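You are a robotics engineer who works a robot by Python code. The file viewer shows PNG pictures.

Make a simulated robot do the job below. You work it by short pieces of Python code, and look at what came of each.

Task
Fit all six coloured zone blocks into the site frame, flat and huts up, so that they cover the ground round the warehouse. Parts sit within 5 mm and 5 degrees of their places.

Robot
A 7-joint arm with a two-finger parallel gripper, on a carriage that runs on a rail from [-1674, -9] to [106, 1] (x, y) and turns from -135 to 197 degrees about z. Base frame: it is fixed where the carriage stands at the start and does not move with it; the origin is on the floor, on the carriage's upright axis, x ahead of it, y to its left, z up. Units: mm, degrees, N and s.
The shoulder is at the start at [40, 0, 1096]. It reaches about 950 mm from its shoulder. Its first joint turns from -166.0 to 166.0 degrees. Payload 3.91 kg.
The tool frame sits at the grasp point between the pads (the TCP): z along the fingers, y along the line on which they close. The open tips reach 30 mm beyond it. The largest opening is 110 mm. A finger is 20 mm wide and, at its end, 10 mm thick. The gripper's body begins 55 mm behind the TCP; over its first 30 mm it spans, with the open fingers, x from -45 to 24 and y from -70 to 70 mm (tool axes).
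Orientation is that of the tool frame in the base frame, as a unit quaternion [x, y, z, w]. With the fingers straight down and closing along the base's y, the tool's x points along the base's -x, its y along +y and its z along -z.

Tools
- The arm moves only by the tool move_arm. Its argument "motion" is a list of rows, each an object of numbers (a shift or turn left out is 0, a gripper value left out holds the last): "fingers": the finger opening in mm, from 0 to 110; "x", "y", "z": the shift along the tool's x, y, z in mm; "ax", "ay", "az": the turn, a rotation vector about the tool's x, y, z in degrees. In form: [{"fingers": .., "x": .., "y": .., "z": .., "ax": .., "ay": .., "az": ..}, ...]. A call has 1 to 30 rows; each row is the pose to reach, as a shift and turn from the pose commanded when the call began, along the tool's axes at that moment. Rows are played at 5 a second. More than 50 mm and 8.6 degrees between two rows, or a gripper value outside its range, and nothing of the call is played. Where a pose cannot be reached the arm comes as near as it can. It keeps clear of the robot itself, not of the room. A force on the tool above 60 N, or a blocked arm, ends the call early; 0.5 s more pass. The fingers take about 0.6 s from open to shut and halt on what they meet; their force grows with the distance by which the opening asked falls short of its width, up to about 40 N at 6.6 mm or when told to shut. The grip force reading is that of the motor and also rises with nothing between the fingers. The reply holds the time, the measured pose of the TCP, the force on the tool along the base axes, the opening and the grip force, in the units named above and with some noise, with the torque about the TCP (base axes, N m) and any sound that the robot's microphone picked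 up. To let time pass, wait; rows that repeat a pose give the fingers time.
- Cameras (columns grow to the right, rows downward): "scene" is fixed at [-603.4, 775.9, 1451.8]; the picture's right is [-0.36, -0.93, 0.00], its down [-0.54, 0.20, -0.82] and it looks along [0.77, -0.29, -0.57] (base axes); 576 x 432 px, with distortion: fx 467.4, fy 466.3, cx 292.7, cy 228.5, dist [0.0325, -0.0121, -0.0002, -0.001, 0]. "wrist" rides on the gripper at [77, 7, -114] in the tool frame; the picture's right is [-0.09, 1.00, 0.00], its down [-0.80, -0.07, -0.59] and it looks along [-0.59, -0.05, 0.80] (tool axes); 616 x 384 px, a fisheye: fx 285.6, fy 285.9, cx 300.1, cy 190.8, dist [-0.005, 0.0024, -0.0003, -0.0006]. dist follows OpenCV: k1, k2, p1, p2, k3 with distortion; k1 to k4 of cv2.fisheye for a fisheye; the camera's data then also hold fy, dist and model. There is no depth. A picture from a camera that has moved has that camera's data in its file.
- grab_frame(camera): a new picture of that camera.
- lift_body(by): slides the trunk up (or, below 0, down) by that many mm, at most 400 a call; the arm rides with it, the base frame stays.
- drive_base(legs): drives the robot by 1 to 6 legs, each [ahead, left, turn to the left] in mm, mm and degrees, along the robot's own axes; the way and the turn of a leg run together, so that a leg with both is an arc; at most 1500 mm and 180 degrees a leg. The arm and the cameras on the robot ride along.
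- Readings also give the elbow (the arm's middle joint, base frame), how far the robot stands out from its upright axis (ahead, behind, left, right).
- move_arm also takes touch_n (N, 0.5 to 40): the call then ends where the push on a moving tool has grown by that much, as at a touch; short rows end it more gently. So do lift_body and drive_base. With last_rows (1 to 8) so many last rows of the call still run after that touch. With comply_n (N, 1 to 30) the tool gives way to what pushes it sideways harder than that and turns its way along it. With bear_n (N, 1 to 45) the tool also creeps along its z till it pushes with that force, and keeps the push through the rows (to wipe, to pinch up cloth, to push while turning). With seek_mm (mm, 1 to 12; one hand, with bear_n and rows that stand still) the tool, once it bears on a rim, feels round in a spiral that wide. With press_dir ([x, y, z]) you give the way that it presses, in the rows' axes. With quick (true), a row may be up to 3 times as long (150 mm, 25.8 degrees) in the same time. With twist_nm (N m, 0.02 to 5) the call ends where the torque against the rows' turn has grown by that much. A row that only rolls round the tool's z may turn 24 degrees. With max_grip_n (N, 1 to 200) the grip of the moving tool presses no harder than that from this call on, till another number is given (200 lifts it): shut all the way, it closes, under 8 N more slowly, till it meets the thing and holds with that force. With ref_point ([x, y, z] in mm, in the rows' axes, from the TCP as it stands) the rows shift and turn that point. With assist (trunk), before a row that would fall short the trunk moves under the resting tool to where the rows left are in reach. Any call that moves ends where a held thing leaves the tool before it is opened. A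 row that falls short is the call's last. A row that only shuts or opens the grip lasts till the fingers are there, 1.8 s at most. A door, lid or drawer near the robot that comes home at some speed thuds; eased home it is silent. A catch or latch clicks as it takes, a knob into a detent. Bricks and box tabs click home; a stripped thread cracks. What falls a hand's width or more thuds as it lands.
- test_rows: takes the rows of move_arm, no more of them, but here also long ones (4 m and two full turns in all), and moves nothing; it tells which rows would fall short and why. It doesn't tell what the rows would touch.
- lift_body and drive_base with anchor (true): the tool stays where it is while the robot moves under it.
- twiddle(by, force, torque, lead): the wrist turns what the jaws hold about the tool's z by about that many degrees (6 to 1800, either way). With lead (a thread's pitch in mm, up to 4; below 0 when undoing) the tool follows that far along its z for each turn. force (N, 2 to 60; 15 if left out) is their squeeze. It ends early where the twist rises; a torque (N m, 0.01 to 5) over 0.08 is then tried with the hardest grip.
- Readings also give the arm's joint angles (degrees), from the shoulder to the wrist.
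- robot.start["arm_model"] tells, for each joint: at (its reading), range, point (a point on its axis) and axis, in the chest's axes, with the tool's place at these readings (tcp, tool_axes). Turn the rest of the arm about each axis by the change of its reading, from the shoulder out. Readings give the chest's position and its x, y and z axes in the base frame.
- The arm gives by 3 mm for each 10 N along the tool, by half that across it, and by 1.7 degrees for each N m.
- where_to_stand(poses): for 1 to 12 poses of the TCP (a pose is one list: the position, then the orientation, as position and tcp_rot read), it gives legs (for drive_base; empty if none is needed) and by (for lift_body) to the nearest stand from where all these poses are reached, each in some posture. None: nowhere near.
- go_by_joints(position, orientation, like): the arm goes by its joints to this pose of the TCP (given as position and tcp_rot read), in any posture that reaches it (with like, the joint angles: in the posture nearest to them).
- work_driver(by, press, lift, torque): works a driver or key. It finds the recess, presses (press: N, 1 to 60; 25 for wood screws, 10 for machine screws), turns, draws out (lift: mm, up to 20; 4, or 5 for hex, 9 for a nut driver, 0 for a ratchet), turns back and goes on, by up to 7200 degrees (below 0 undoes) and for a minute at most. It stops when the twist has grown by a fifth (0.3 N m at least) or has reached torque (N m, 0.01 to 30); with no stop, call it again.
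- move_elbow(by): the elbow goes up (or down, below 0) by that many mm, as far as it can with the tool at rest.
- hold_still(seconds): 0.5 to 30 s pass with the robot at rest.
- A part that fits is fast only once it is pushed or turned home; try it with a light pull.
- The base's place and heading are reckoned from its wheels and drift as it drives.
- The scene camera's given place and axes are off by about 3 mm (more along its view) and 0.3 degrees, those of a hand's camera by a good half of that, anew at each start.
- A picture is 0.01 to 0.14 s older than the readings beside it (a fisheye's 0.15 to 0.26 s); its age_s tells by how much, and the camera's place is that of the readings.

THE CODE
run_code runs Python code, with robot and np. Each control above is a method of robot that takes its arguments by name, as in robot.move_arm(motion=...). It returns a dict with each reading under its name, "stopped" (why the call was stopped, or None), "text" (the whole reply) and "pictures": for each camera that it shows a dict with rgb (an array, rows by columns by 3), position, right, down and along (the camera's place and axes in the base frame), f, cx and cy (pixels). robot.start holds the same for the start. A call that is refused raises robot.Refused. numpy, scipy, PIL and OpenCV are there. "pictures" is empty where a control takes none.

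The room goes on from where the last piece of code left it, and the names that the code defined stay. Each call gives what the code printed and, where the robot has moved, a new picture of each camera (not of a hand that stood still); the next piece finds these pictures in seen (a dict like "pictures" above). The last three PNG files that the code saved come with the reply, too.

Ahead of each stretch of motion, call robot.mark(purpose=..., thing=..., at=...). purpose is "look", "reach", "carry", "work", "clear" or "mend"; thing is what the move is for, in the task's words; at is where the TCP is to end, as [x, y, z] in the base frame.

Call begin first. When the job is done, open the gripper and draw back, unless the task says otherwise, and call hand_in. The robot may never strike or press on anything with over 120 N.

Request:
begin()

```text
The code runs in /workdir/runs/start0.
time_s: 0.0
position: [437.5, 151.5, 1123.2]
tcp_rot: [0.0, 1.0, 0.0, 0.0]
contact_force: [0.6, 0.4, -0.1]
wrist_torque: [0.02, 0.01, 0.02]
grip_width: 110.1
grasp_force: 0.1
joint angles: [-22.4, 8.2, -1.6, 110.4, 0.2, 61.4, 20.7]
elbow: [125.1, 34.4, 1466.9]
trunk travel left (down, up): [-541.0, 49.0]
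robot x, y, heading: [-1.8, -0.9, 0.1]
stands out: [491.0, 1885.0, 279.0, 209.0]
chest position: [-0.2, 0.1, 1095.6]
chest axes: [[1.0, 0.0, 0.0], [0.0, 1.0, 0.0], [0.0, 0.0, 1.0]]
at 0 s; pictures: scene, wrist
```

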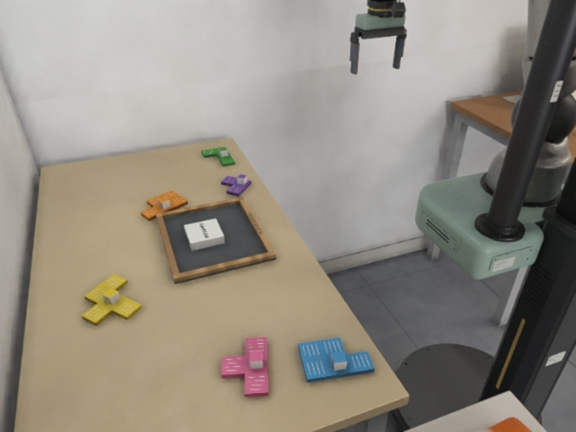

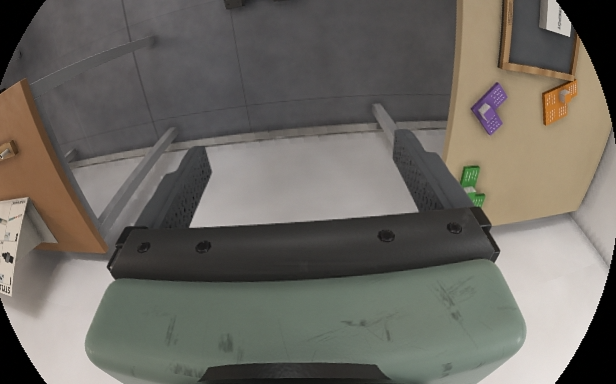

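```python
import numpy as np, cv2
from PIL import Image
s=robot.start
for k,v in s.items():
    if k!='pictures': print(k, v)
for c,p in s['pictures'].items():
    print(c,{k:v for k,v in p.items() if k!='rgb'})
im=s['pictures']['scene']['rgb']
Image.fromarray(im[120:420,60:400]).resize((1360,1200),Image.BICUBIC).save('a.png')
print([m for m in dir(robot) if not m.startswith('_')])
```

```text
stopped None
text time_s: 0.0
position: [437.5, 151.5, 1123.2]
tcp_rot: [0.0, 1.0, 0.0, 0.0]
contact_force: [0.6, 0.4, -0.1]
wrist_torque: [0.02, 0.01, 0.02]
grip_width: 110.1
grasp_force: 0.1
joint angles: [-22.4, 8.2, -1.6, 110.4, 0.2, 61.4, 20.7]
elbow: [125.1, 34.4, 1466.9]
trunk travel left (down, up): [-541.0, 49.0]
robot x, y, heading: [-1.8, -0.9, 0.1]
stands out: [491.0, 1885.0, 279.0, 209.0]
chest position: [-0.2, 0.1, 1095.6]
chest axes: [[1.0, 0.0, 0.0], [0.0, 1.0, 0.0], [0.0, 0.0, 1.0]]
time_s 0.0
position [437.5, 151.5, 1123.2]
tcp_rot [0.0, 1.0, 0.0, 0.0]
contact_force [0.6, 0.4, -0.1]
wrist_torque [0.02, 0.01, 0.02]
grip_width 110.1
grasp_force 0.1
joint angles [-22.4, 8.2, -1.6, 110.4, 0.2, 61.4, 20.7]
elbow [125.1, 34.4, 1466.9]
trunk travel left (down, up) [-541.0, 49.0]
robot x, y, heading [-1.8, -0.9, 0.1]
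stands out [491.0, 1885.0, 279.0, 209.0]
chest position [-0.2, 0.1, 1095.6]
chest axes [[1.0, 0.0, 0.0], [0.0, 1.0, 0.0], [0.0, 0.0, 1.0]]
arm_model {'at': [-22.42, 8.17, -1.59, 110.4, 0.25, 61.43, 20.72], 'range': [[-164.0, 164.0], [-84.0, 118.0], [-147.0, 147.0], [2.0, 147.0], [-164.0, 164.0], [-115.0, 115.0], [-172.0, 172.0]], 'point': [[40.0, 0.0, -160.0], [40.0, 0.0, 0.0], [55.0, 6.2, 112.8], [124.9, 33.9, 370.8], [236.4, 76.2, 348.9], [437.4, 152.3, 231.8], [437.5, 152.3, 161.8]], 'axis': [[0.0, 0.0, -1.0], [-0.3814, 0.9244, 0.0], [0.1313, 0.0542, 0.9899], [-0.3558, 0.9346, -0.0039], [0.8215, 0.3107, -0.4782], [-0.3539, 0.9353, -0.0001], [0.0001, -0.0001, -1.0]], 'slides': [False, False, False, False, False, False, False], 'tcp': [437.5, 152.3, 26.8], 'tool_axes': [[-1.0, -0.0001, -0.0001], [-0.0001, 1.0, -0.0001], [0.0001, -0.0001, -1.0]]}
scene {'position': array([-603.4,  775.9, 1451.8]), 'right': array([-0.3567, -0.9342,  0.    ]), 'down': array([-0.5358,  0.2046, -0.8192]), 'along': array([ 0.7653, -0.2922, -0.5735]), 'f': 467.4, 'cx': 292.7, 'cy': 228.5, 'fy': 466.3, 'dist': array([ 0.0325, -0.0121, -0.0002, -0.001 ,  0.    ]), 'model': 'radial', 'age_s': 0.022}
wrist {'position': array([ 360.6,  158.4, 1238.5]), 'right': array([ 9.010e-02,  9.959e-01, -9.000e-04]), 'down': array([ 0.8013, -0.072 ,  0.594 ]), 'along': array([ 0.5915, -0.0543, -0.8045]), 'f': 285.6, 'cx': 300.1, 'cy': 190.8, 'fy': 285.9, 'dist': array([-0.005 ,  0.0024, -0.0003, -0.0006]), 'model': 'fisheye', 'age_s': 0.217}
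['Refused', 'start']
at 0 s; pictures: a.png
```

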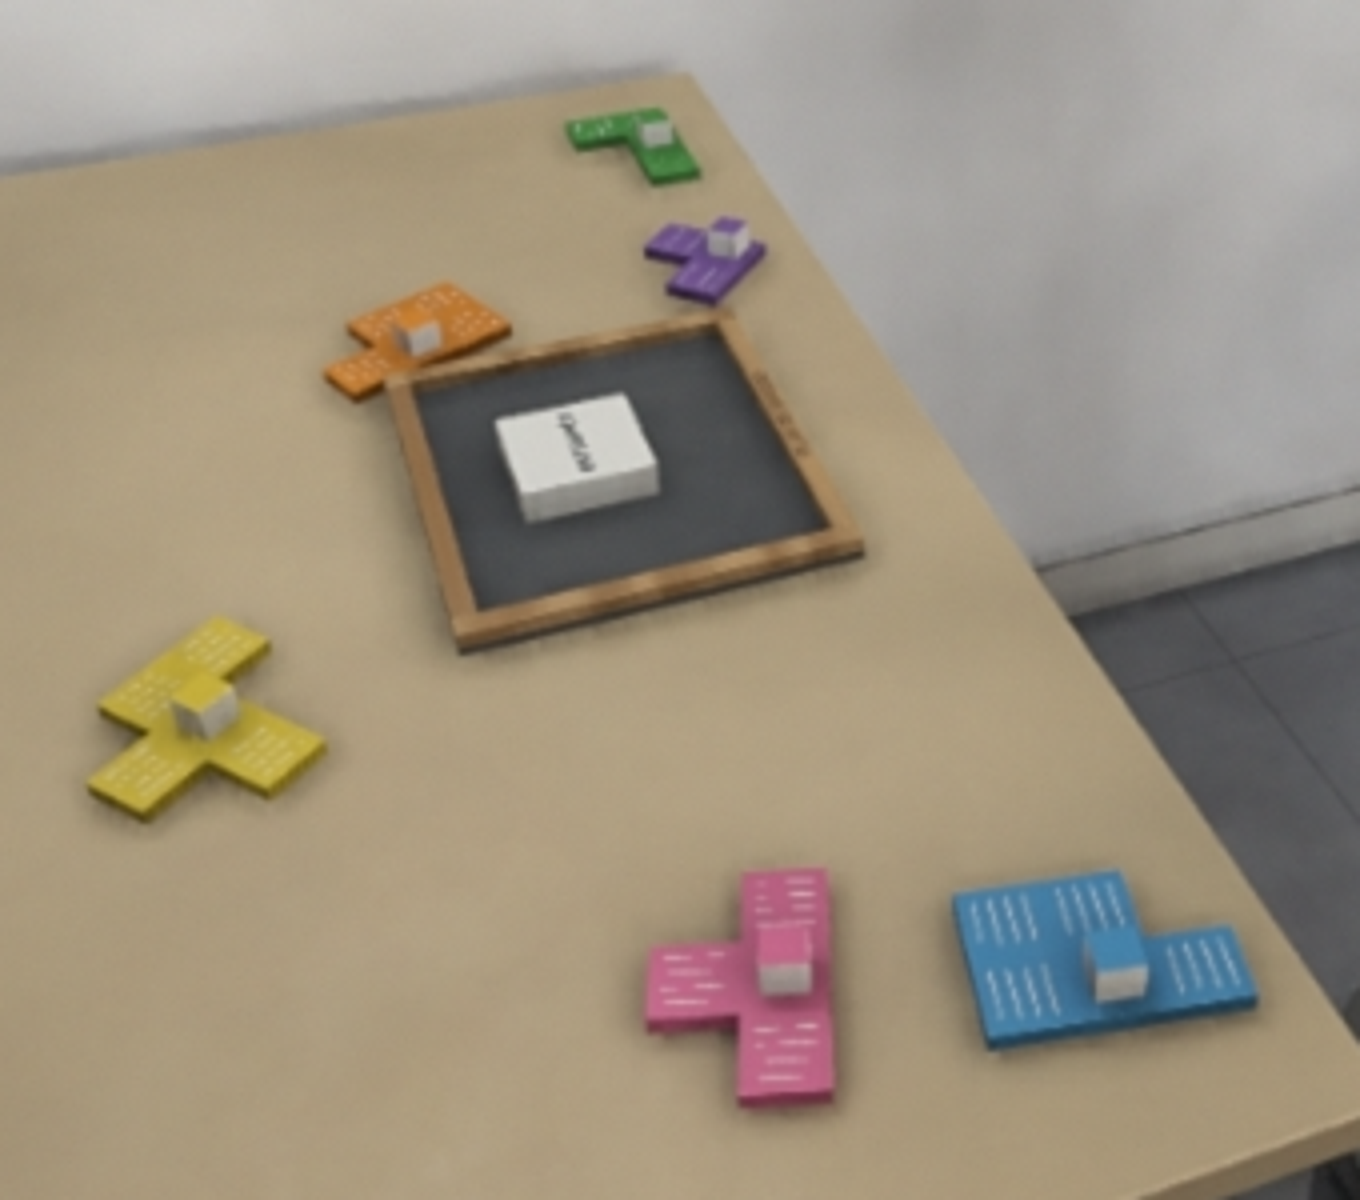

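```python
from scipy.spatial.transform import Rotation as R
def grab(cam,n=6):
    ims=[];p=None
    for i in range(n):
        r=robot.grab_frame(camera=cam); p=dict(r['pictures'][cam]); ims.append(p['rgb'].astype(np.float32))
    p['rgb']=np.mean(ims,0); return p
def Kof(p): return np.array([[p['f'],0,p['cx']],[0,p['fy'],p['cy']],[0,0,1.]])
def Rof(p):
    M=np.array([p['right'],p['down'],p['along']],float)
    u,_,vt=np.linalg.svd(M); return u@vt
def proj(p,P):
    P=np.asarray(P,float); sh=P.shape[:-1]
    c=(P.reshape(-1,3)-p['position'])@Rof(p).T
    d=p['dist']
    if p['model']=='fisheye':
        r=np.hypot(c[:,0],c[:,1]); th=np.arctan2(r,c[:,2])
        td=th*(1+d[0]*th**2+d[1]*th**4+d[2]*th**6+d[3]*th**8)
        x=td*c[:,0]/np.maximum(r,1e-9); y=td*c[:,1]/np.maximum(r,1e-9)
    else:
        a=c[:,0]/c[:,2]; b=c[:,1]/c[:,2]; r2=a*a+b*b
        k=1+d[0]*r2+d[1]*r2**2+d[4]*r2**3
        x=a*k+2*d[2]*a*b+d[3]*(r2+2*a*a); y=b*k+d[2]*(r2+2*b*b)+2*d[3]*a*b
    return np.stack([p['f']*x+p['cx'],p['fy']*y+p['cy']],-1).reshape(sh+(2,))
def ray(p,uv):
    uv=np.asarray(uv,float).reshape(-1,1,2)
    if p['model']=='fisheye': n=cv2.fisheye.undistortPoints(uv,Kof(p),np.array(p['dist'],float))
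    else: n=cv2.undistortPoints(uv,Kof(p),np.array(p['dist'],float))
    n=n.reshape(-1,2); d=np.c_[n,np.ones(len(n))]@Rof(p)
    return d/np.linalg.norm(d,axis=1,keepdims=True)
def onz(p,uv,z):
    d=ray(p,uv); t=(z-p['position'][2])/d[:,2]
    return p['position']+d*t[:,None]
def tri(ps,uvs):
    A=np.zeros((3,3));b=np.zeros(3);L=[]
    for p,uv in zip(ps,uvs):
        d=ray(p,uv)[0];M=np.eye(3)-np.outer(d,d);A+=M;b+=M@p['position'];L.append((M,p['position']))
    X=np.linalg.solve(A,b); return X,[np.linalg.norm(M@(X-o)) for M,o in L]
def crop(p,x0,y0,x1,y1,s,name,grid=10):
    im=np.clip(p['rgb'],0,255).astype(np.uint8)[y0:y1,x0:x1]
    im=cv2.resize(im,None,fx=s,fy=s,interpolation=cv2.INTER_CUBIC)
    if grid:
        for x in range((x0//grid+1)*grid,x1,grid):
            X=int((x-x0+.5)*s); cv2.line(im,(X,0),(X,8),(255,0,0),1); cv2.putText(im,str(x),(X-12,20),0,.35,(255,0,0),1)
        for y in range((y0//grid+1)*grid,y1,grid):
            Y=int((y-y0+.5)*s); cv2.line(im,(0,Y),(8,Y),(255,0,0),1); cv2.putText(im,str(y),(10,Y+4),0,.35,(255,0,0),1)
    if name: Image.fromarray(im).save(name)
    return im
def ortho(p,x0,x1,y0,y1,z,s,name=None,grid=50):
    # picture: up = +x, left = +y
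    xs=x1-(np.arange(int((x1-x0)*s))+.5)/s; ys=y1-(np.arange(int((y1-y0)*s))+.5)/s
    Y,X=np.meshgrid(ys,xs); uv=proj(p,np.stack([X,Y,np.full_like(X,z)],-1)).astype(np.float32)
    im=cv2.remap(p['rgb'].astype(np.float32),uv[...,0],uv[...,1],cv2.INTER_CUBIC)
    im=np.clip(im,0,255).astype(np.uint8)
    if grid:
        for x in range(int(np.ceil(x0/grid))*grid,int(x1),grid):
            V=int((x1-x)*s); cv2.line(im,(0,V),(10,V),(255,0,0),1); cv2.putText(im,'x%d'%x,(12,V+4),0,.4,(255,0,0),1)
        for y in range(int(np.ceil(y0/grid))*grid,int(y1),grid):
            U=int((y1-y)*s); cv2.line(im,(U,0),(U,10),(255,0,0),1); cv2.putText(im,'y%d'%y,(U-16,22),0,.4,(255,0,0),1)
    if name: Image.fromarray(im).save(name)
    return im
S0=grab('scene',10); W0=grab('wrist',10)
crop(W0,440,0,616,230,6,'a.png')
crop(S0,130,135,290,295,8,'b.png')
crop(W0,0,100,110,320,5,'c.png')
print(W0['position'],S0['position'])
```

```text
[ 360.6  158.4 1238.5] [-603.4  775.9 1451.8]
at 0 s; pictures: a.png, b.png, c.png
```

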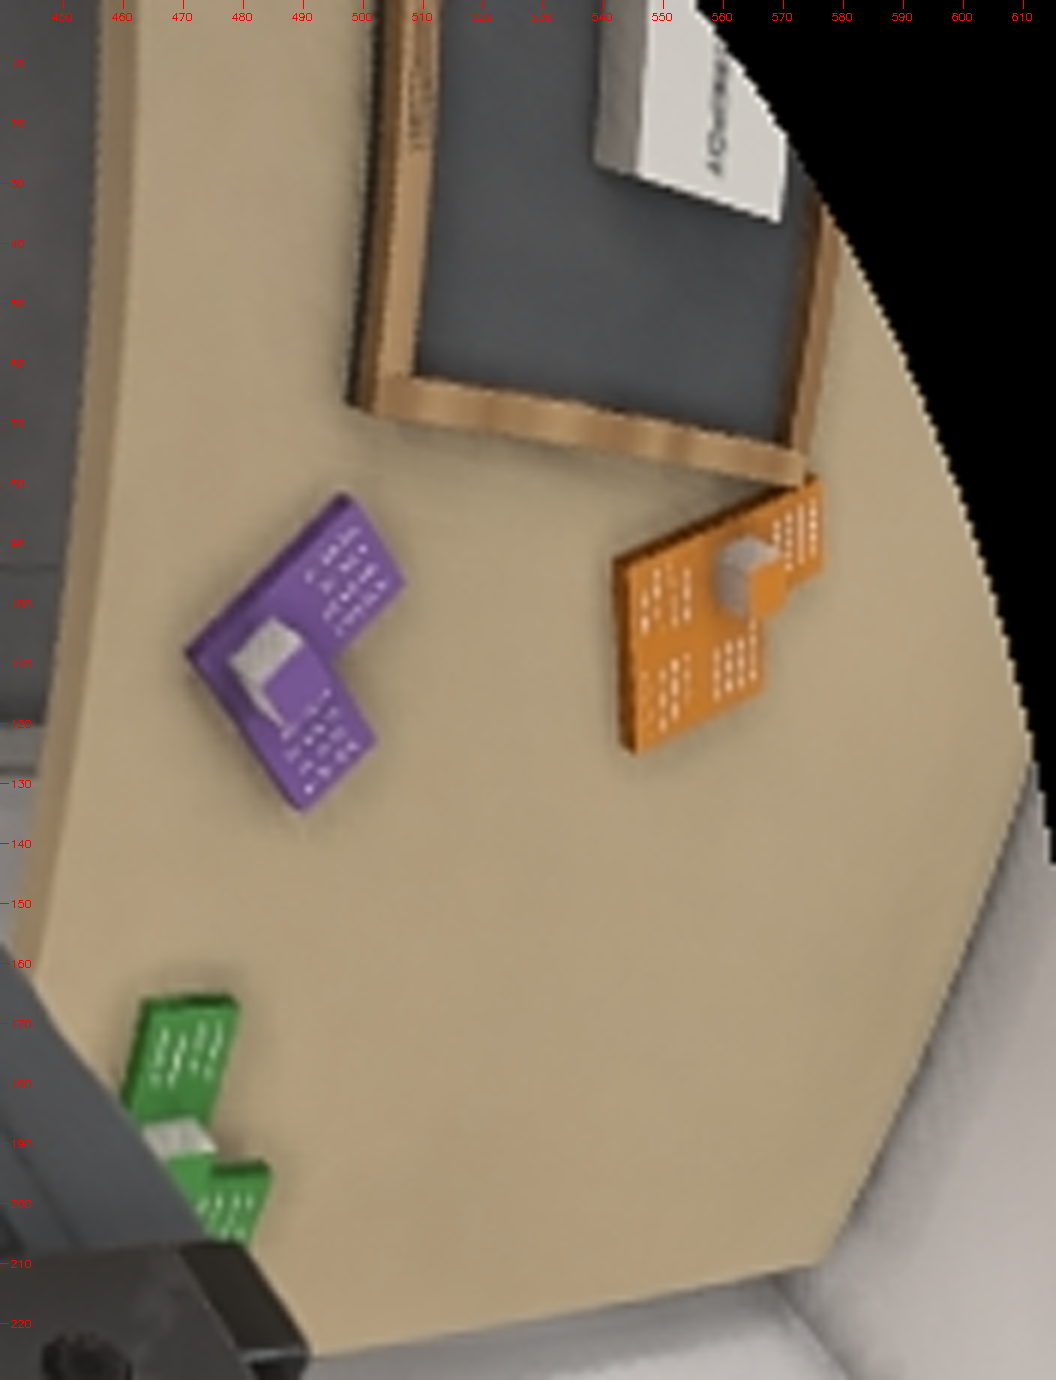

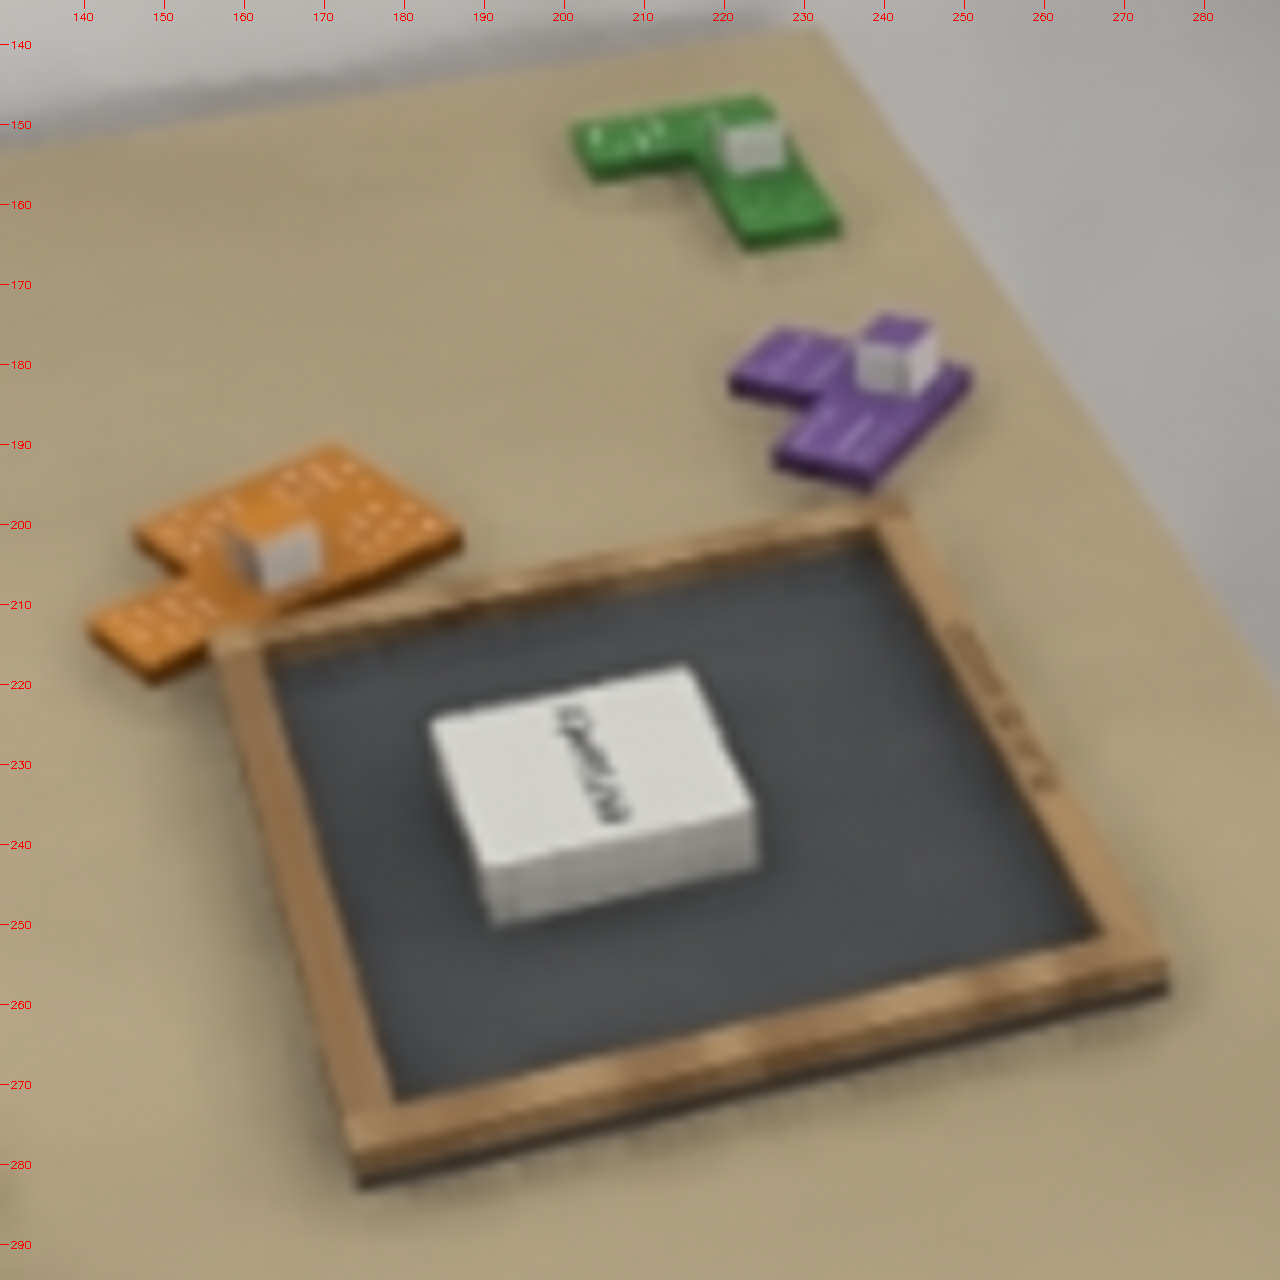

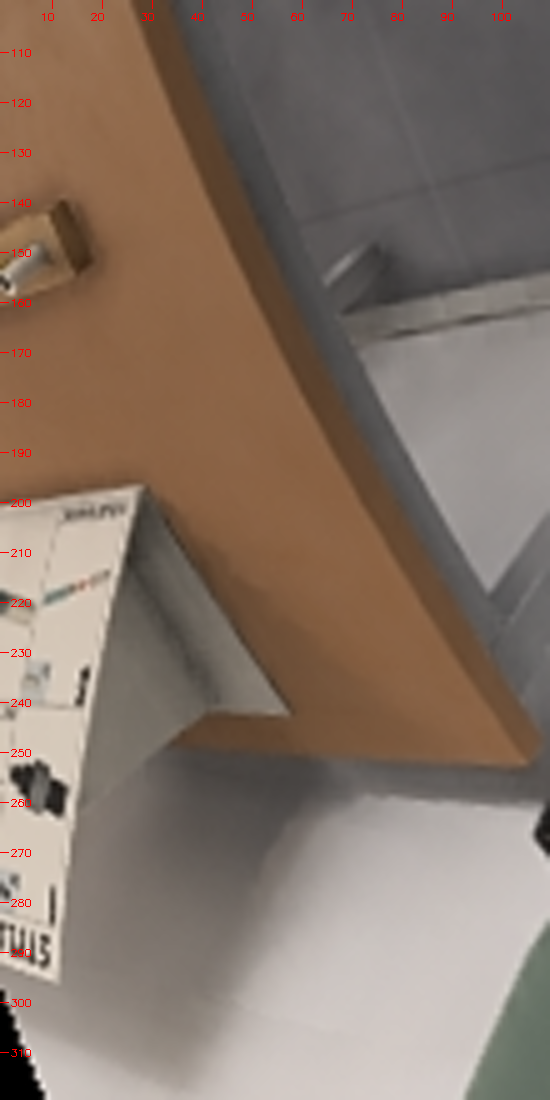

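```python
for n,a,b in [('wh',(215.3,217.6),(546,28.5)),('wh',(183,224.2),(569.7,36.3)),('or',(171.3,189.7),(545.7,125)),('or',(187.3,201),(544.3,93.8)),('or',(146.2,201),(567,114.5)),('or',(140.3,212.5),(577,94.5)),('pu',(250.8,180.8),(472.5,109)),('pu',(227.5,175.2),(490,134.8)),('pu',(220.5,181),(502.5,122.8)),('pu',(226.2,190.5),(507.3,96.2)),('fr',(242.5,197),(502,68.5)),('fr',(155.3,213),(573.5,80.5)),('hut',(240.2,173.5),(488.5,121))]:
    X,e=tri([S0,W0],[a,b]); print(n,X.round(1),np.round(e,1))
```

```text
wh [355.3 609.2 811.8] [5. 5.]
wh [355.2 688.2 811.1] [5.2 5.2]
or [562.8 686.2 792.8] [5.4 5.4]
or [491.1 655.8 791.5] [4.7 4.7]
or [532.5 758.3 790.5] [3.9 3.9]
or [480.1 779.1 790.7] [3.8 3.8]
pu [534.6 465.6 792.9] [5.1 5.1]
pu [588.1 520.4 794.2] [5. 5.]
pu [561.5 547.5 793.9] [5.4 5.4]
pu [504.4 545.5 793.8] [5.1 5.1]
fr [449.1 515.2 798.9] [3.7 3.7]
fr [448.3 743.2 799. ] [5.2 5.2]
hut [548.6 492.2 814.8] [4.5 4.5]
at 0 s; pictures: none, as the robot has not moved
```

```python
ortho(S0,-250,850,380,1050,792,1.3,'a.png');
ortho(S0,160,480,480,780,799,4,'b.png',grid=20);
ortho(W0,300,850,380,850,792,2,'c.png');
```

```text
at 0 s; pictures: a.png, b.png, c.png
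```

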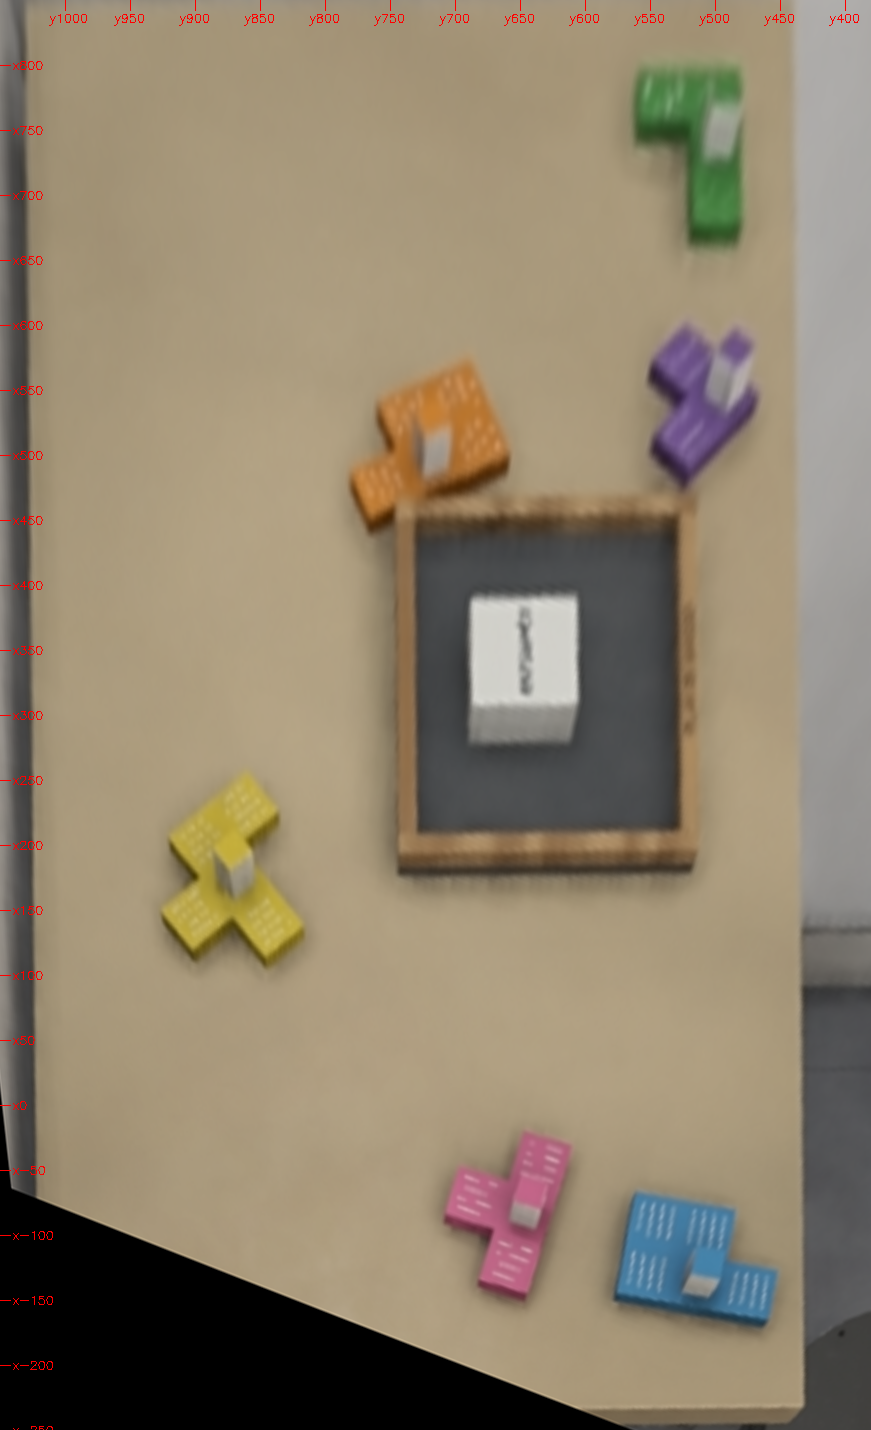

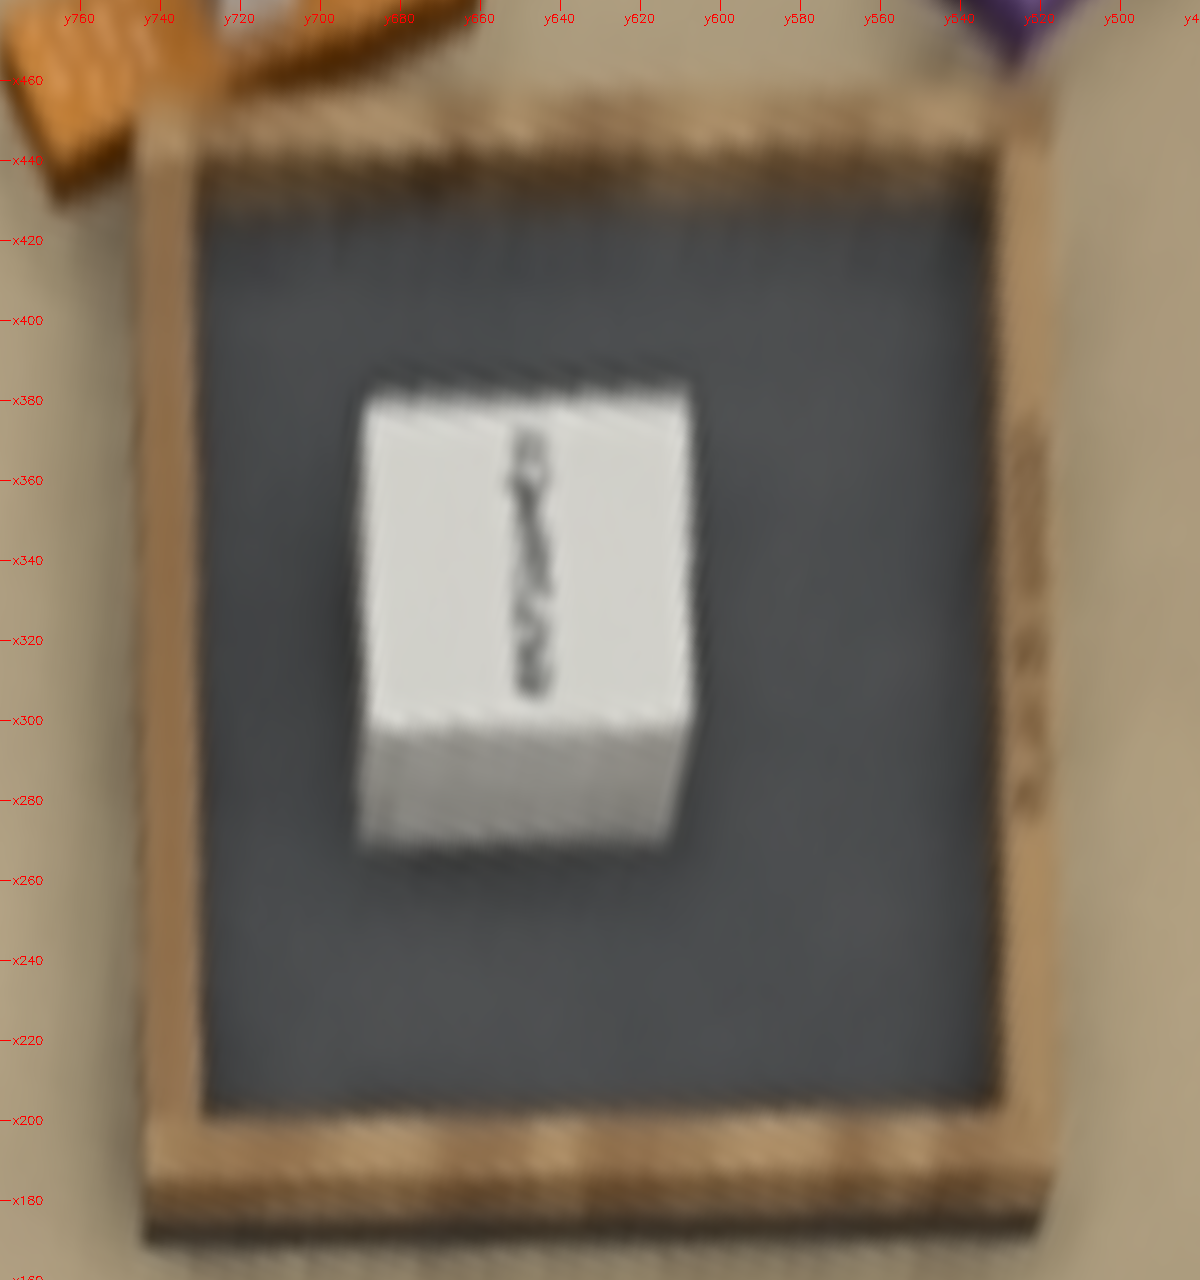

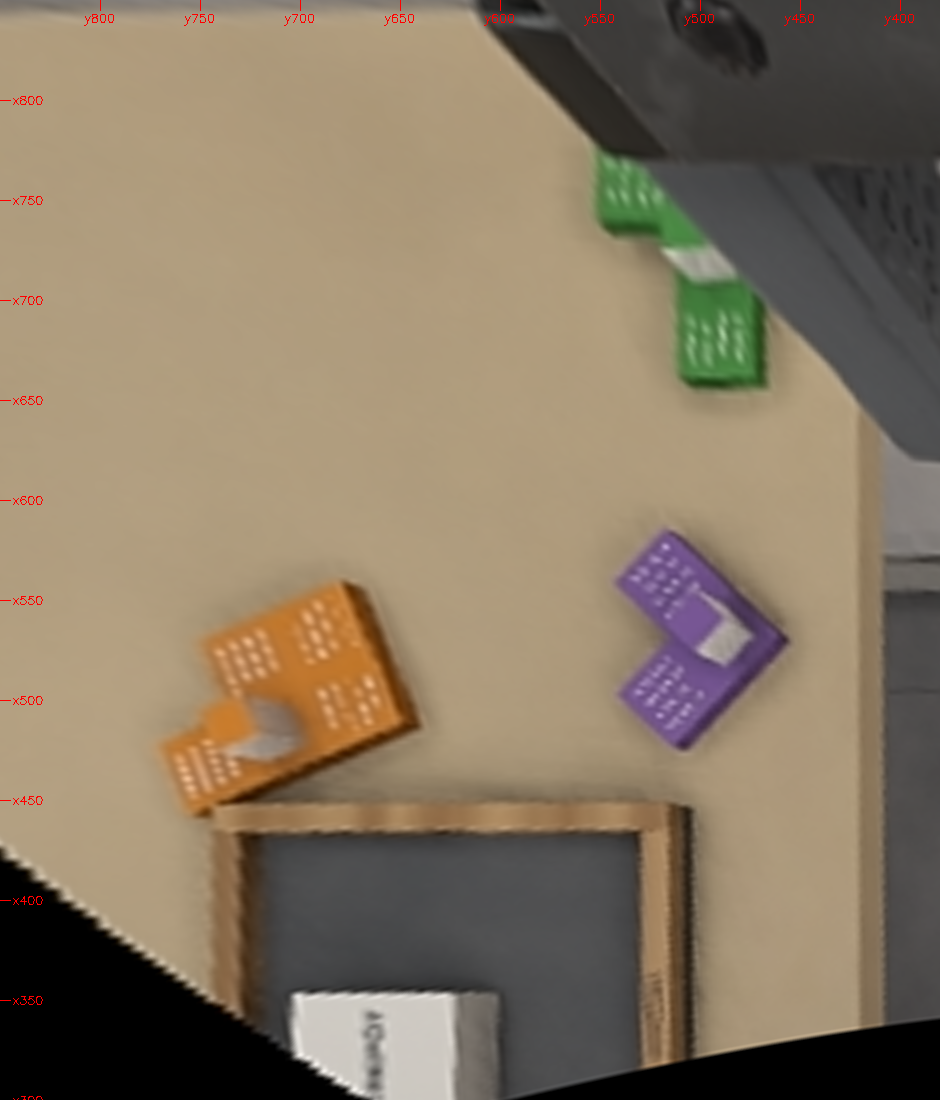

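```python
CELLS={'green':[(-1,0),(0,0),(1,0),(1,1)],'purple':[(0,0),(1,0),(0,1)],'orange':[(0,-1),(1,-1),(0,0),(1,0),(0,1)],
'blue':[(0,-1),(0,0),(0,1),(1,0),(1,1)],'pink':[(-1,0),(0,0),(1,0),(0,1)],'yellow':[(0,0),(1,0),(-1,0),(0,1),(1,-1)]}
def rotc(c,k):
    for _ in range(k%4): c=[(-b,a) for a,b in c]
    return c
free={(i,j) for i in range(6) for j in range(5)}-{(2,2),(2,3),(3,2),(3,3)}
sols=[]
def rec(free,left,cur):
    if not left: sols.append(dict(cur)); return
    t=min(free)
    for n in left:
        for k in range(4):
            c=rotc(CELLS[n],k); m=min(c); o=(t[0]-m[0],t[1]-m[1])
            cc={(a+o[0],b+o[1]) for a,b in c}
            if cc<=free: rec(free-cc,[l for l in left if l!=n],cur+[(n,(o,k))])
rec(free,list(CELLS),[])
for s_ in sols:
    print(s_)
    g={}
    for n,(o,k) in s_.items():
        for a,b in rotc(CELLS[n],k): g[(a+o[0],b+o[1])]=n[:2].upper() if (a,b)==(0,0) else n[:2]
    for i in range(5,-1,-1): print(' '.join(g.get((i,j),'##') for j in range(4,-1,-1)))
for n,p in dict(green=(722,495),purple=(535,492),orange=(487,719),yellow=(170,868),pink=(-85,645),blue=(-135,510)).items():
    r=robot.where_to_stand(poses=[[p[0],p[1],825,0,1,0,0]]); print(n,r['text'])
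crop(S0,288,0,576,432,3,'a.png',grid=50);
```

```text
{'green': ((0, 1), 3), 'orange': ((1, 4), 3), 'yellow': ((2, 1), 2), 'pink': ((4, 0), 0), 'blue': ((4, 4), 3), 'purple': ((5, 2), 2)}
bl bl PU pu pi
BL bl pu pi PI
bl ## ## ye pi
or ## ## YE ye
OR or ye ye gr
or or gr GR gr
green legs: None
by: None
purple legs: [[110.3, 0.6, 0.0]]
by: 0.0
orange legs: None
by: None
yellow legs: None
by: None
pink legs: [[-69.2, -0.4, 0.0]]
by: 0.0
blue legs: []
by: 0.0
at 0 s; pictures: scene, wrist, a.png
```

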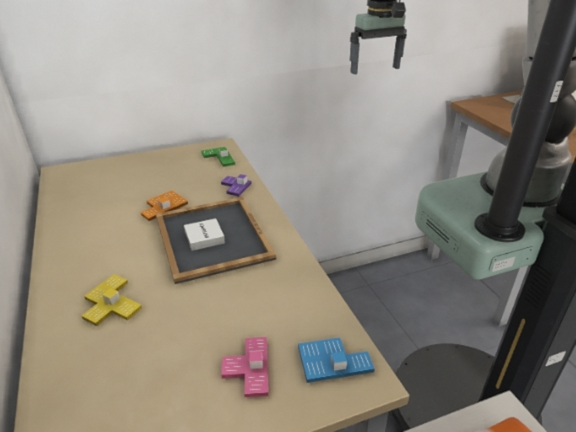

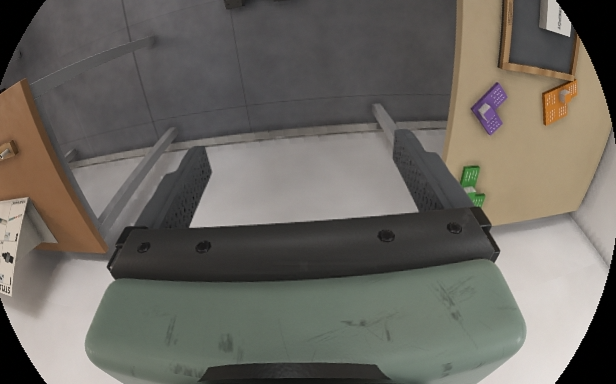

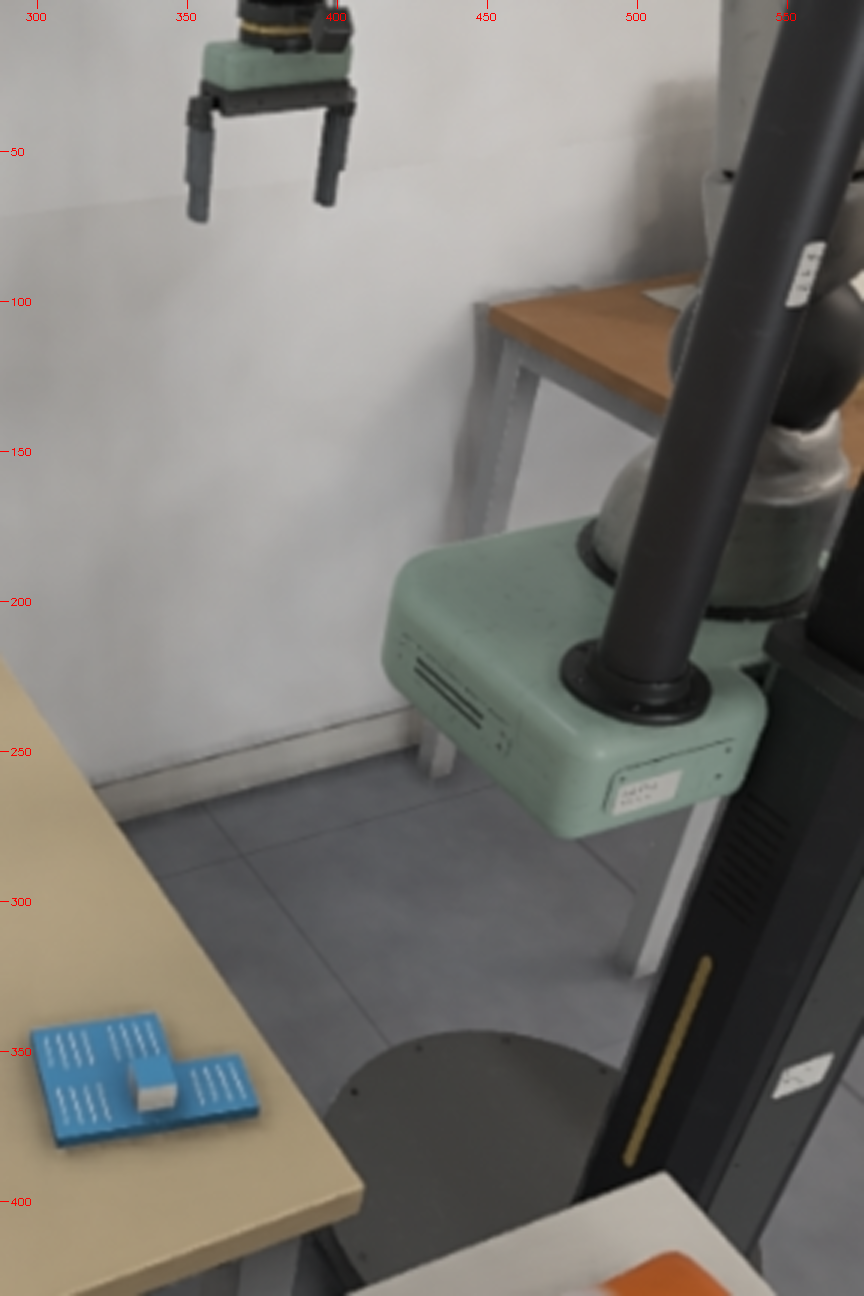

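```python
def Rtool(psi,th):
    # psi: azimuth the camera looks to (-x tool); th>0: fingers lean toward psi
    return R.from_euler('z',psi,degrees=True)*R.from_euler('y',180-th,degrees=True)
P0=dict(green=(718,490,0),purple=(532,488,45),orange=(485,713,22.6),yellow=(166,863,39),pink=(-88,641,-17),blue=(-138,506,-9))
SOL=sols[0]
G=dict(green=(90,18),purple=(-90,0),orange=(90,24),yellow=(-90,-40),pink=(90,0),blue=(180,0))
poses=[]
for n,(x,y,a) in P0.items():
    (i,j),k=SOL[n]
    for (X,Y,A) in [(x,y,a),(217+40*i,545+40*j,90*k)]:
        Rt=Rtool(A+G[n][0],G[n][1]); tcp=np.array([X,Y,806])-20*Rt.apply([0,0,1]); w=tcp-205*Rt.apply([0,0,1])
        poses.append(list(tcp)+list(Rt.as_quat()))
        print(n,tcp.round(0),[round(float(np.linalg.norm(w-[106+40*np.cos(np.radians(h)),1+40*np.sin(np.radians(h)),z]))) for h,z in [(75,1096),(75,1026),(60,1026)]])
print(robot.where_to_stand(poses=[[float(v) for v in p] for p in poses])['text'])
for z in (700,780,900): print('white table corner',onz(S0,[(510,391),(405,432),(546,432)],z).round(0).tolist())
print(tri([S0,W0],[(451,104),(105,252.5)]))
print(onz(W0,[(27,100),(60,180),(105,252)],780).round(0))
```

```text
green [718. 484. 825.] [716, 712, 706]
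green [211. 585. 825.] [552, 546, 550]
purple [532. 488. 826.] [615, 611, 608]
purple [417. 625. 826.] [661, 658, 657]
orange [488. 705. 824.] [719, 714, 712]
orange [249. 705. 824.] [672, 667, 671]
yellow [174. 853. 821.] [734, 726, 728]
yellow [297. 598. 821.] [723, 715, 716]
pink [-88. 641. 826.] [638, 635, 642]
pink [377. 545. 826.] [572, 569, 568]
blue [-138.  506.  826.] [535, 531, 539]
blue [377. 705. 826.] [718, 715, 715]
legs: None
by: None
white table corner [[-239.0, 203.0, 700.0], [-241.0, 430.0, 700.0], [-325.0, 204.0, 700.0]]
white table corner [[-278.0, 264.0, 780.0], [-280.0, 467.0, 780.0], [-355.0, 265.0, 780.0]]
white table corner [[-336.0, 356.0, 900.0], [-337.0, 522.0, 900.0], [-399.0, 356.0, 900.0]]
(array([ 860.37996528, -457.6954167 ,  792.06746256]), [np.float64(3.8702678803448505), np.float64(3.870267880344755)])
[[ 382. -477.  780.]
 [ 608. -485.  780.]
 [ 873. -479.  780.]]
at 0 s; pictures: scene, wrist
```

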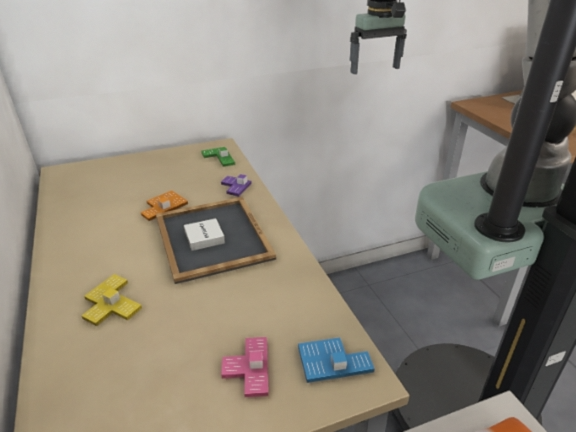

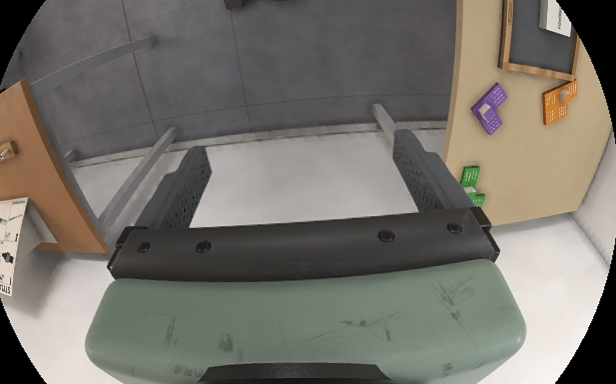

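```python
names=[n+s for n in P0 for s in (' pick',' place')]
for nm,p in zip(names,poses):
    print(nm, robot.where_to_stand(poses=[[float(v) for v in p]])['text'].replace('\n',' '))
AM=robot.start['arm_model']
AT=np.array(AM['at']);PT=np.array(AM['point']);AX=np.array(AM['axis']);AX/=np.linalg.norm(AX,axis=1,keepdims=True);RG=np.array(AM['range'])
def fk(q,chest):
    Rm=R.from_euler('z',chest[3],degrees=True).as_matrix();t=np.array(chest[:3],float);pts=[]
    for i in range(7):
        pts.append(Rm@PT[i]+t)
        Ri=R.from_rotvec(AX[i]*np.radians(q[i]-AT[i])).as_matrix()
        t=t+Rm@(PT[i]-Ri@PT[i]);Rm=Rm@Ri
    return Rm@np.array(AM['tcp'])+t,Rm@np.array(AM['tool_axes']).T,pts
from scipy.optimize import least_squares
def ik(p,Rt,chest,q0):
    def f(q):
        x,M,_=fk(q,chest)
        return np.r_[x-p,300*R.from_matrix(M@Rt.as_matrix().T).as_rotvec(),0.01*q[2]]
    s=least_squares(f,np.clip(q0,RG[:,0]+1,RG[:,1]-1),bounds=(RG[:,0],RG[:,1]));return s.x,np.linalg.norm(s.fun[:6])
for nm,p in zip(names,poses):
    q,e=ik(np.array(p[:3]),R.from_quat(p[3:]),(106,1,1026,75),[0,50,0,70,0,60,0]); print(nm,q.round(0),round(e,2))
```

```text
green pick legs: [[110.3, 0.6, 0.0]] by: -100.0
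green place legs: [] by: 0.0
purple pick legs: [[110.3, 0.6, 0.0]] by: 0.0
purple place legs: [[110.3, 0.6, 0.0]] by: 0.0
orange pick legs: None by: None
orange place legs: [[69.9, 0.4, 0.0], [0.0, 0.0, 15.0]] by: 0.0
yellow pick legs: None by: None
yellow place legs: None by: None
pink pick legs: [[-69.2, -0.4, 0.0]] by: 0.0
pink place legs: [[110.3, 0.6, 0.0]] by: 0.0
blue pick legs: [] by: 0.0
blue place legs: None by: None
green pick [ 43.  68.   0.  45.  18.  58. -66.] 0.0
green place [-12.  44.  -0.  97. -28.  42. 108.] 0.0
purple pick [28. 50. -0. 81.  0. 49. 92.] 0.0
purple place [ 12.  57.   0.  67.   0.  56. -27.] 0.0
orange pick [ 19.  70.   0.  44.  25.  55. -69.] 0.0
orange place [-11.  60.  -0.  64. -29.  57. 102.] 0.0
yellow pick [ -4.  76.  -0.  37.  42.  48. 106.] 0.0
yellow place [ -0.  73.  -0.  44. -10. 103. -13.] 0.0
pink pick [-34.  53.   0.  74.   0.  52.  36.] 0.0
pink place [ 12.  45.  -0.  92.   0.  43. -27.] 0.0
blue pick [-44.  41.   0. 101.   0.  39. -52.] 0.0
blue place [  6.  68.   0.  44.   0.  68. -21.] 0.0
at 0 s; pictures: scene, wrist
```

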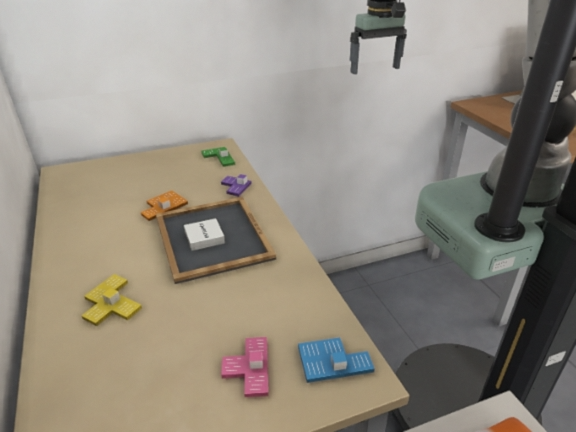

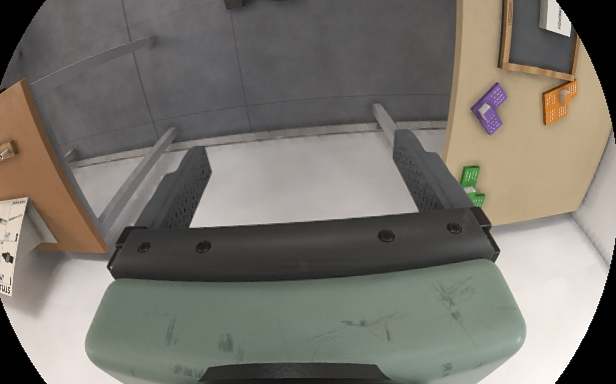

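```python
def row_of(p0,R0,p,Rt,f=None):
    d=R0.inv().apply(np.asarray(p,float)-p0); a=np.degrees((R0.inv()*Rt).as_rotvec())
    r=dict(x=float(d[0]),y=float(d[1]),z=float(d[2]),ax=float(a[0]),ay=float(a[1]),az=float(a[2]))
    if f is not None: r['fingers']=float(f)
    return r
p0=np.array(robot.start['position']);R0=R.from_quat(robot.start['tcp_rot'])
for nm,p in zip(names,poses):
    Z=R.from_euler('z',-75,degrees=True)
    pe=Z.apply(np.array(p[:3])-[106,1,1026])+[0,0,1095.6];Re=Z*R.from_quat(p[3:])
    print(nm,robot.test_rows(motion=[row_of(p0,R0,pe+[0,0,60],Re),row_of(p0,R0,pe,Re)])['text'].replace('\n',' '))
```

```text
green pick every row is in reach
green place every row is in reach
purple pick every row is in reach
purple place every row is in reach
orange pick every row is in reach
orange place every row is in reach
yellow pick every row is in reach
yellow place every row is in reach
pink pick every row is in reach
pink place every row is in reach
blue pick every row is in reach
blue place every row is in reach
at 0 s; pictures: scene, wrist
```

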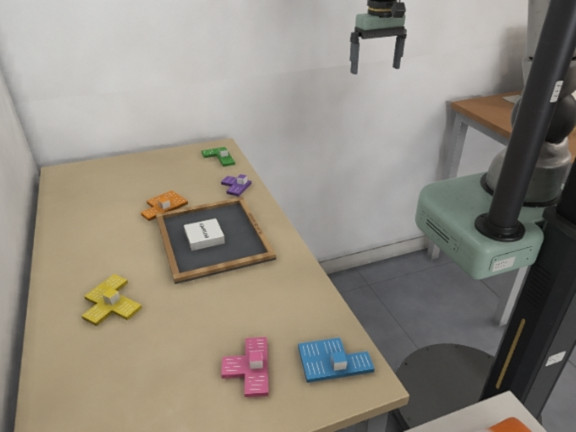

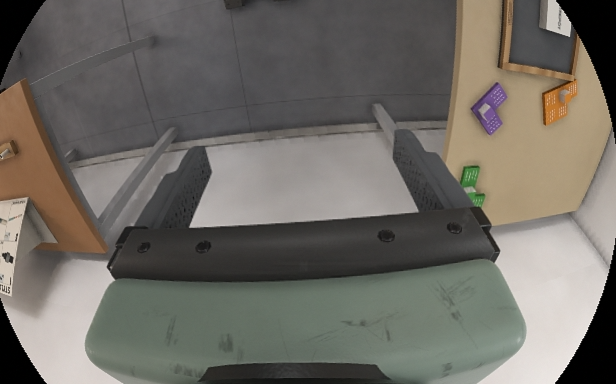

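```python
robot.mark(purpose='reach',thing='pink zone block',at=[-88,641,826])
r=robot.drive_base(legs=[[108,0.6,0],[0,0,75]]);print(r['text'])
if not r['stopped']:
    r=robot.lift_body(by=-70);print(r['text'])
```

```text
time_s: 4.3
position: [69.5, 462.0, 1122.3]
tcp_rot: [-0.614, 0.789, -0.001, 0.001]
contact_force: [0.5, -0.3, -0.3]
wrist_torque: [0.03, -0.02, -0.01]
grip_width: 110.1
grasp_force: 0.0
joint angles: [-22.4, 8.2, -1.6, 110.4, 0.2, 61.4, 20.8]
elbow: [106.4, 129.2, 1468.3]
trunk travel left (down, up): [-541.0, 49.0]
robot x, y, heading: [110.0, -3.4, 76.0]
stands out: [490.0, 614.0, 1960.0, 229.0]
chest position: [109.2, -0.2, 1096.9]
chest axes: [[0.2457, 0.9693, 0.0], [-0.9693, 0.2457, -0.0001], [-0.0001, 0.0, 1.0]]
time_s: 5.7
position: [69.8, 462.5, 1054.1]
tcp_rot: [-0.614, 0.79, -0.001, 0.001]
contact_force: [-0.1, 0.8, 0.3]
wrist_torque: [0.0, 0.02, -0.02]
grip_width: 110.1
grasp_force: 0.1
joint angles: [-21.8, 8.1, -1.0, 110.4, 0.1, 61.5, 20.8]
elbow: [110.9, 129.2, 1400.0]
trunk travel left (down, up): [-471.0, 119.0]
robot x, y, heading: [110.0, -3.4, 75.9]
stands out: [491.0, 616.0, 1960.0, 229.0]
chest position: [110.3, 0.7, 1026.4]
chest axes: [[0.2468, 0.9691, 0.0], [-0.9691, 0.2468, 0.0], [0.0, 0.0001, 1.0]]
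at 6 s; pictures: scene, wrist
```

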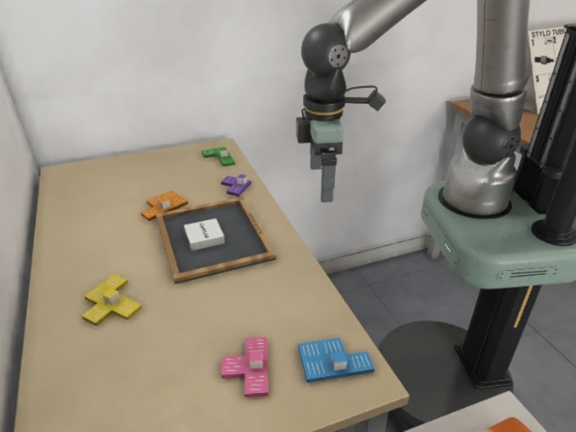

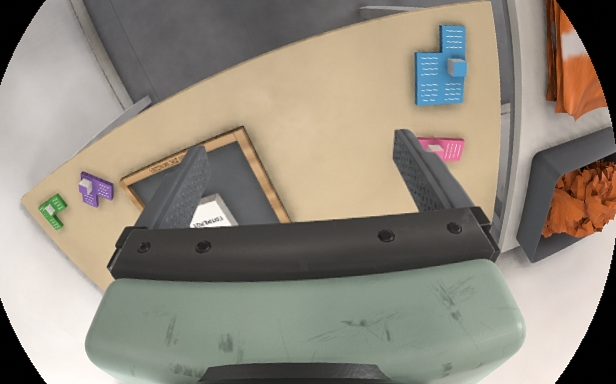

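```python
for i in range(4):
    r=robot.grab_frame(camera='wrist'); print([k for k in r], r['text'][:200], r['pictures']['wrist']['position'],r['pictures']['wrist']['along'])
S1=grab('scene',8);W1=grab('wrist',8)
crop(S1,280,20,400,215,6,'a.png')
crop(W1,0,0,616,300,2,'b.png',grid=50)
crop(W1,380,10,500,180,6,'c.png');
```

```text
['stopped', 'text', 'taken', 'pictures'] taken [  44.2  389.3 1169.7] [ 0.1973  0.5605 -0.8044]
['stopped', 'text', 'taken', 'pictures'] taken [  44.2  389.3 1169.7] [ 0.1973  0.5605 -0.8044]
['stopped', 'text', 'taken', 'pictures'] taken [  44.2  389.3 1169.7] [ 0.1973  0.5605 -0.8044]
['stopped', 'text', 'taken', 'pictures'] taken [  44.2  389.3 1169.7] [ 0.1973  0.5605 -0.8044]
at 6 s; pictures: a.png, b.png, c.png
```

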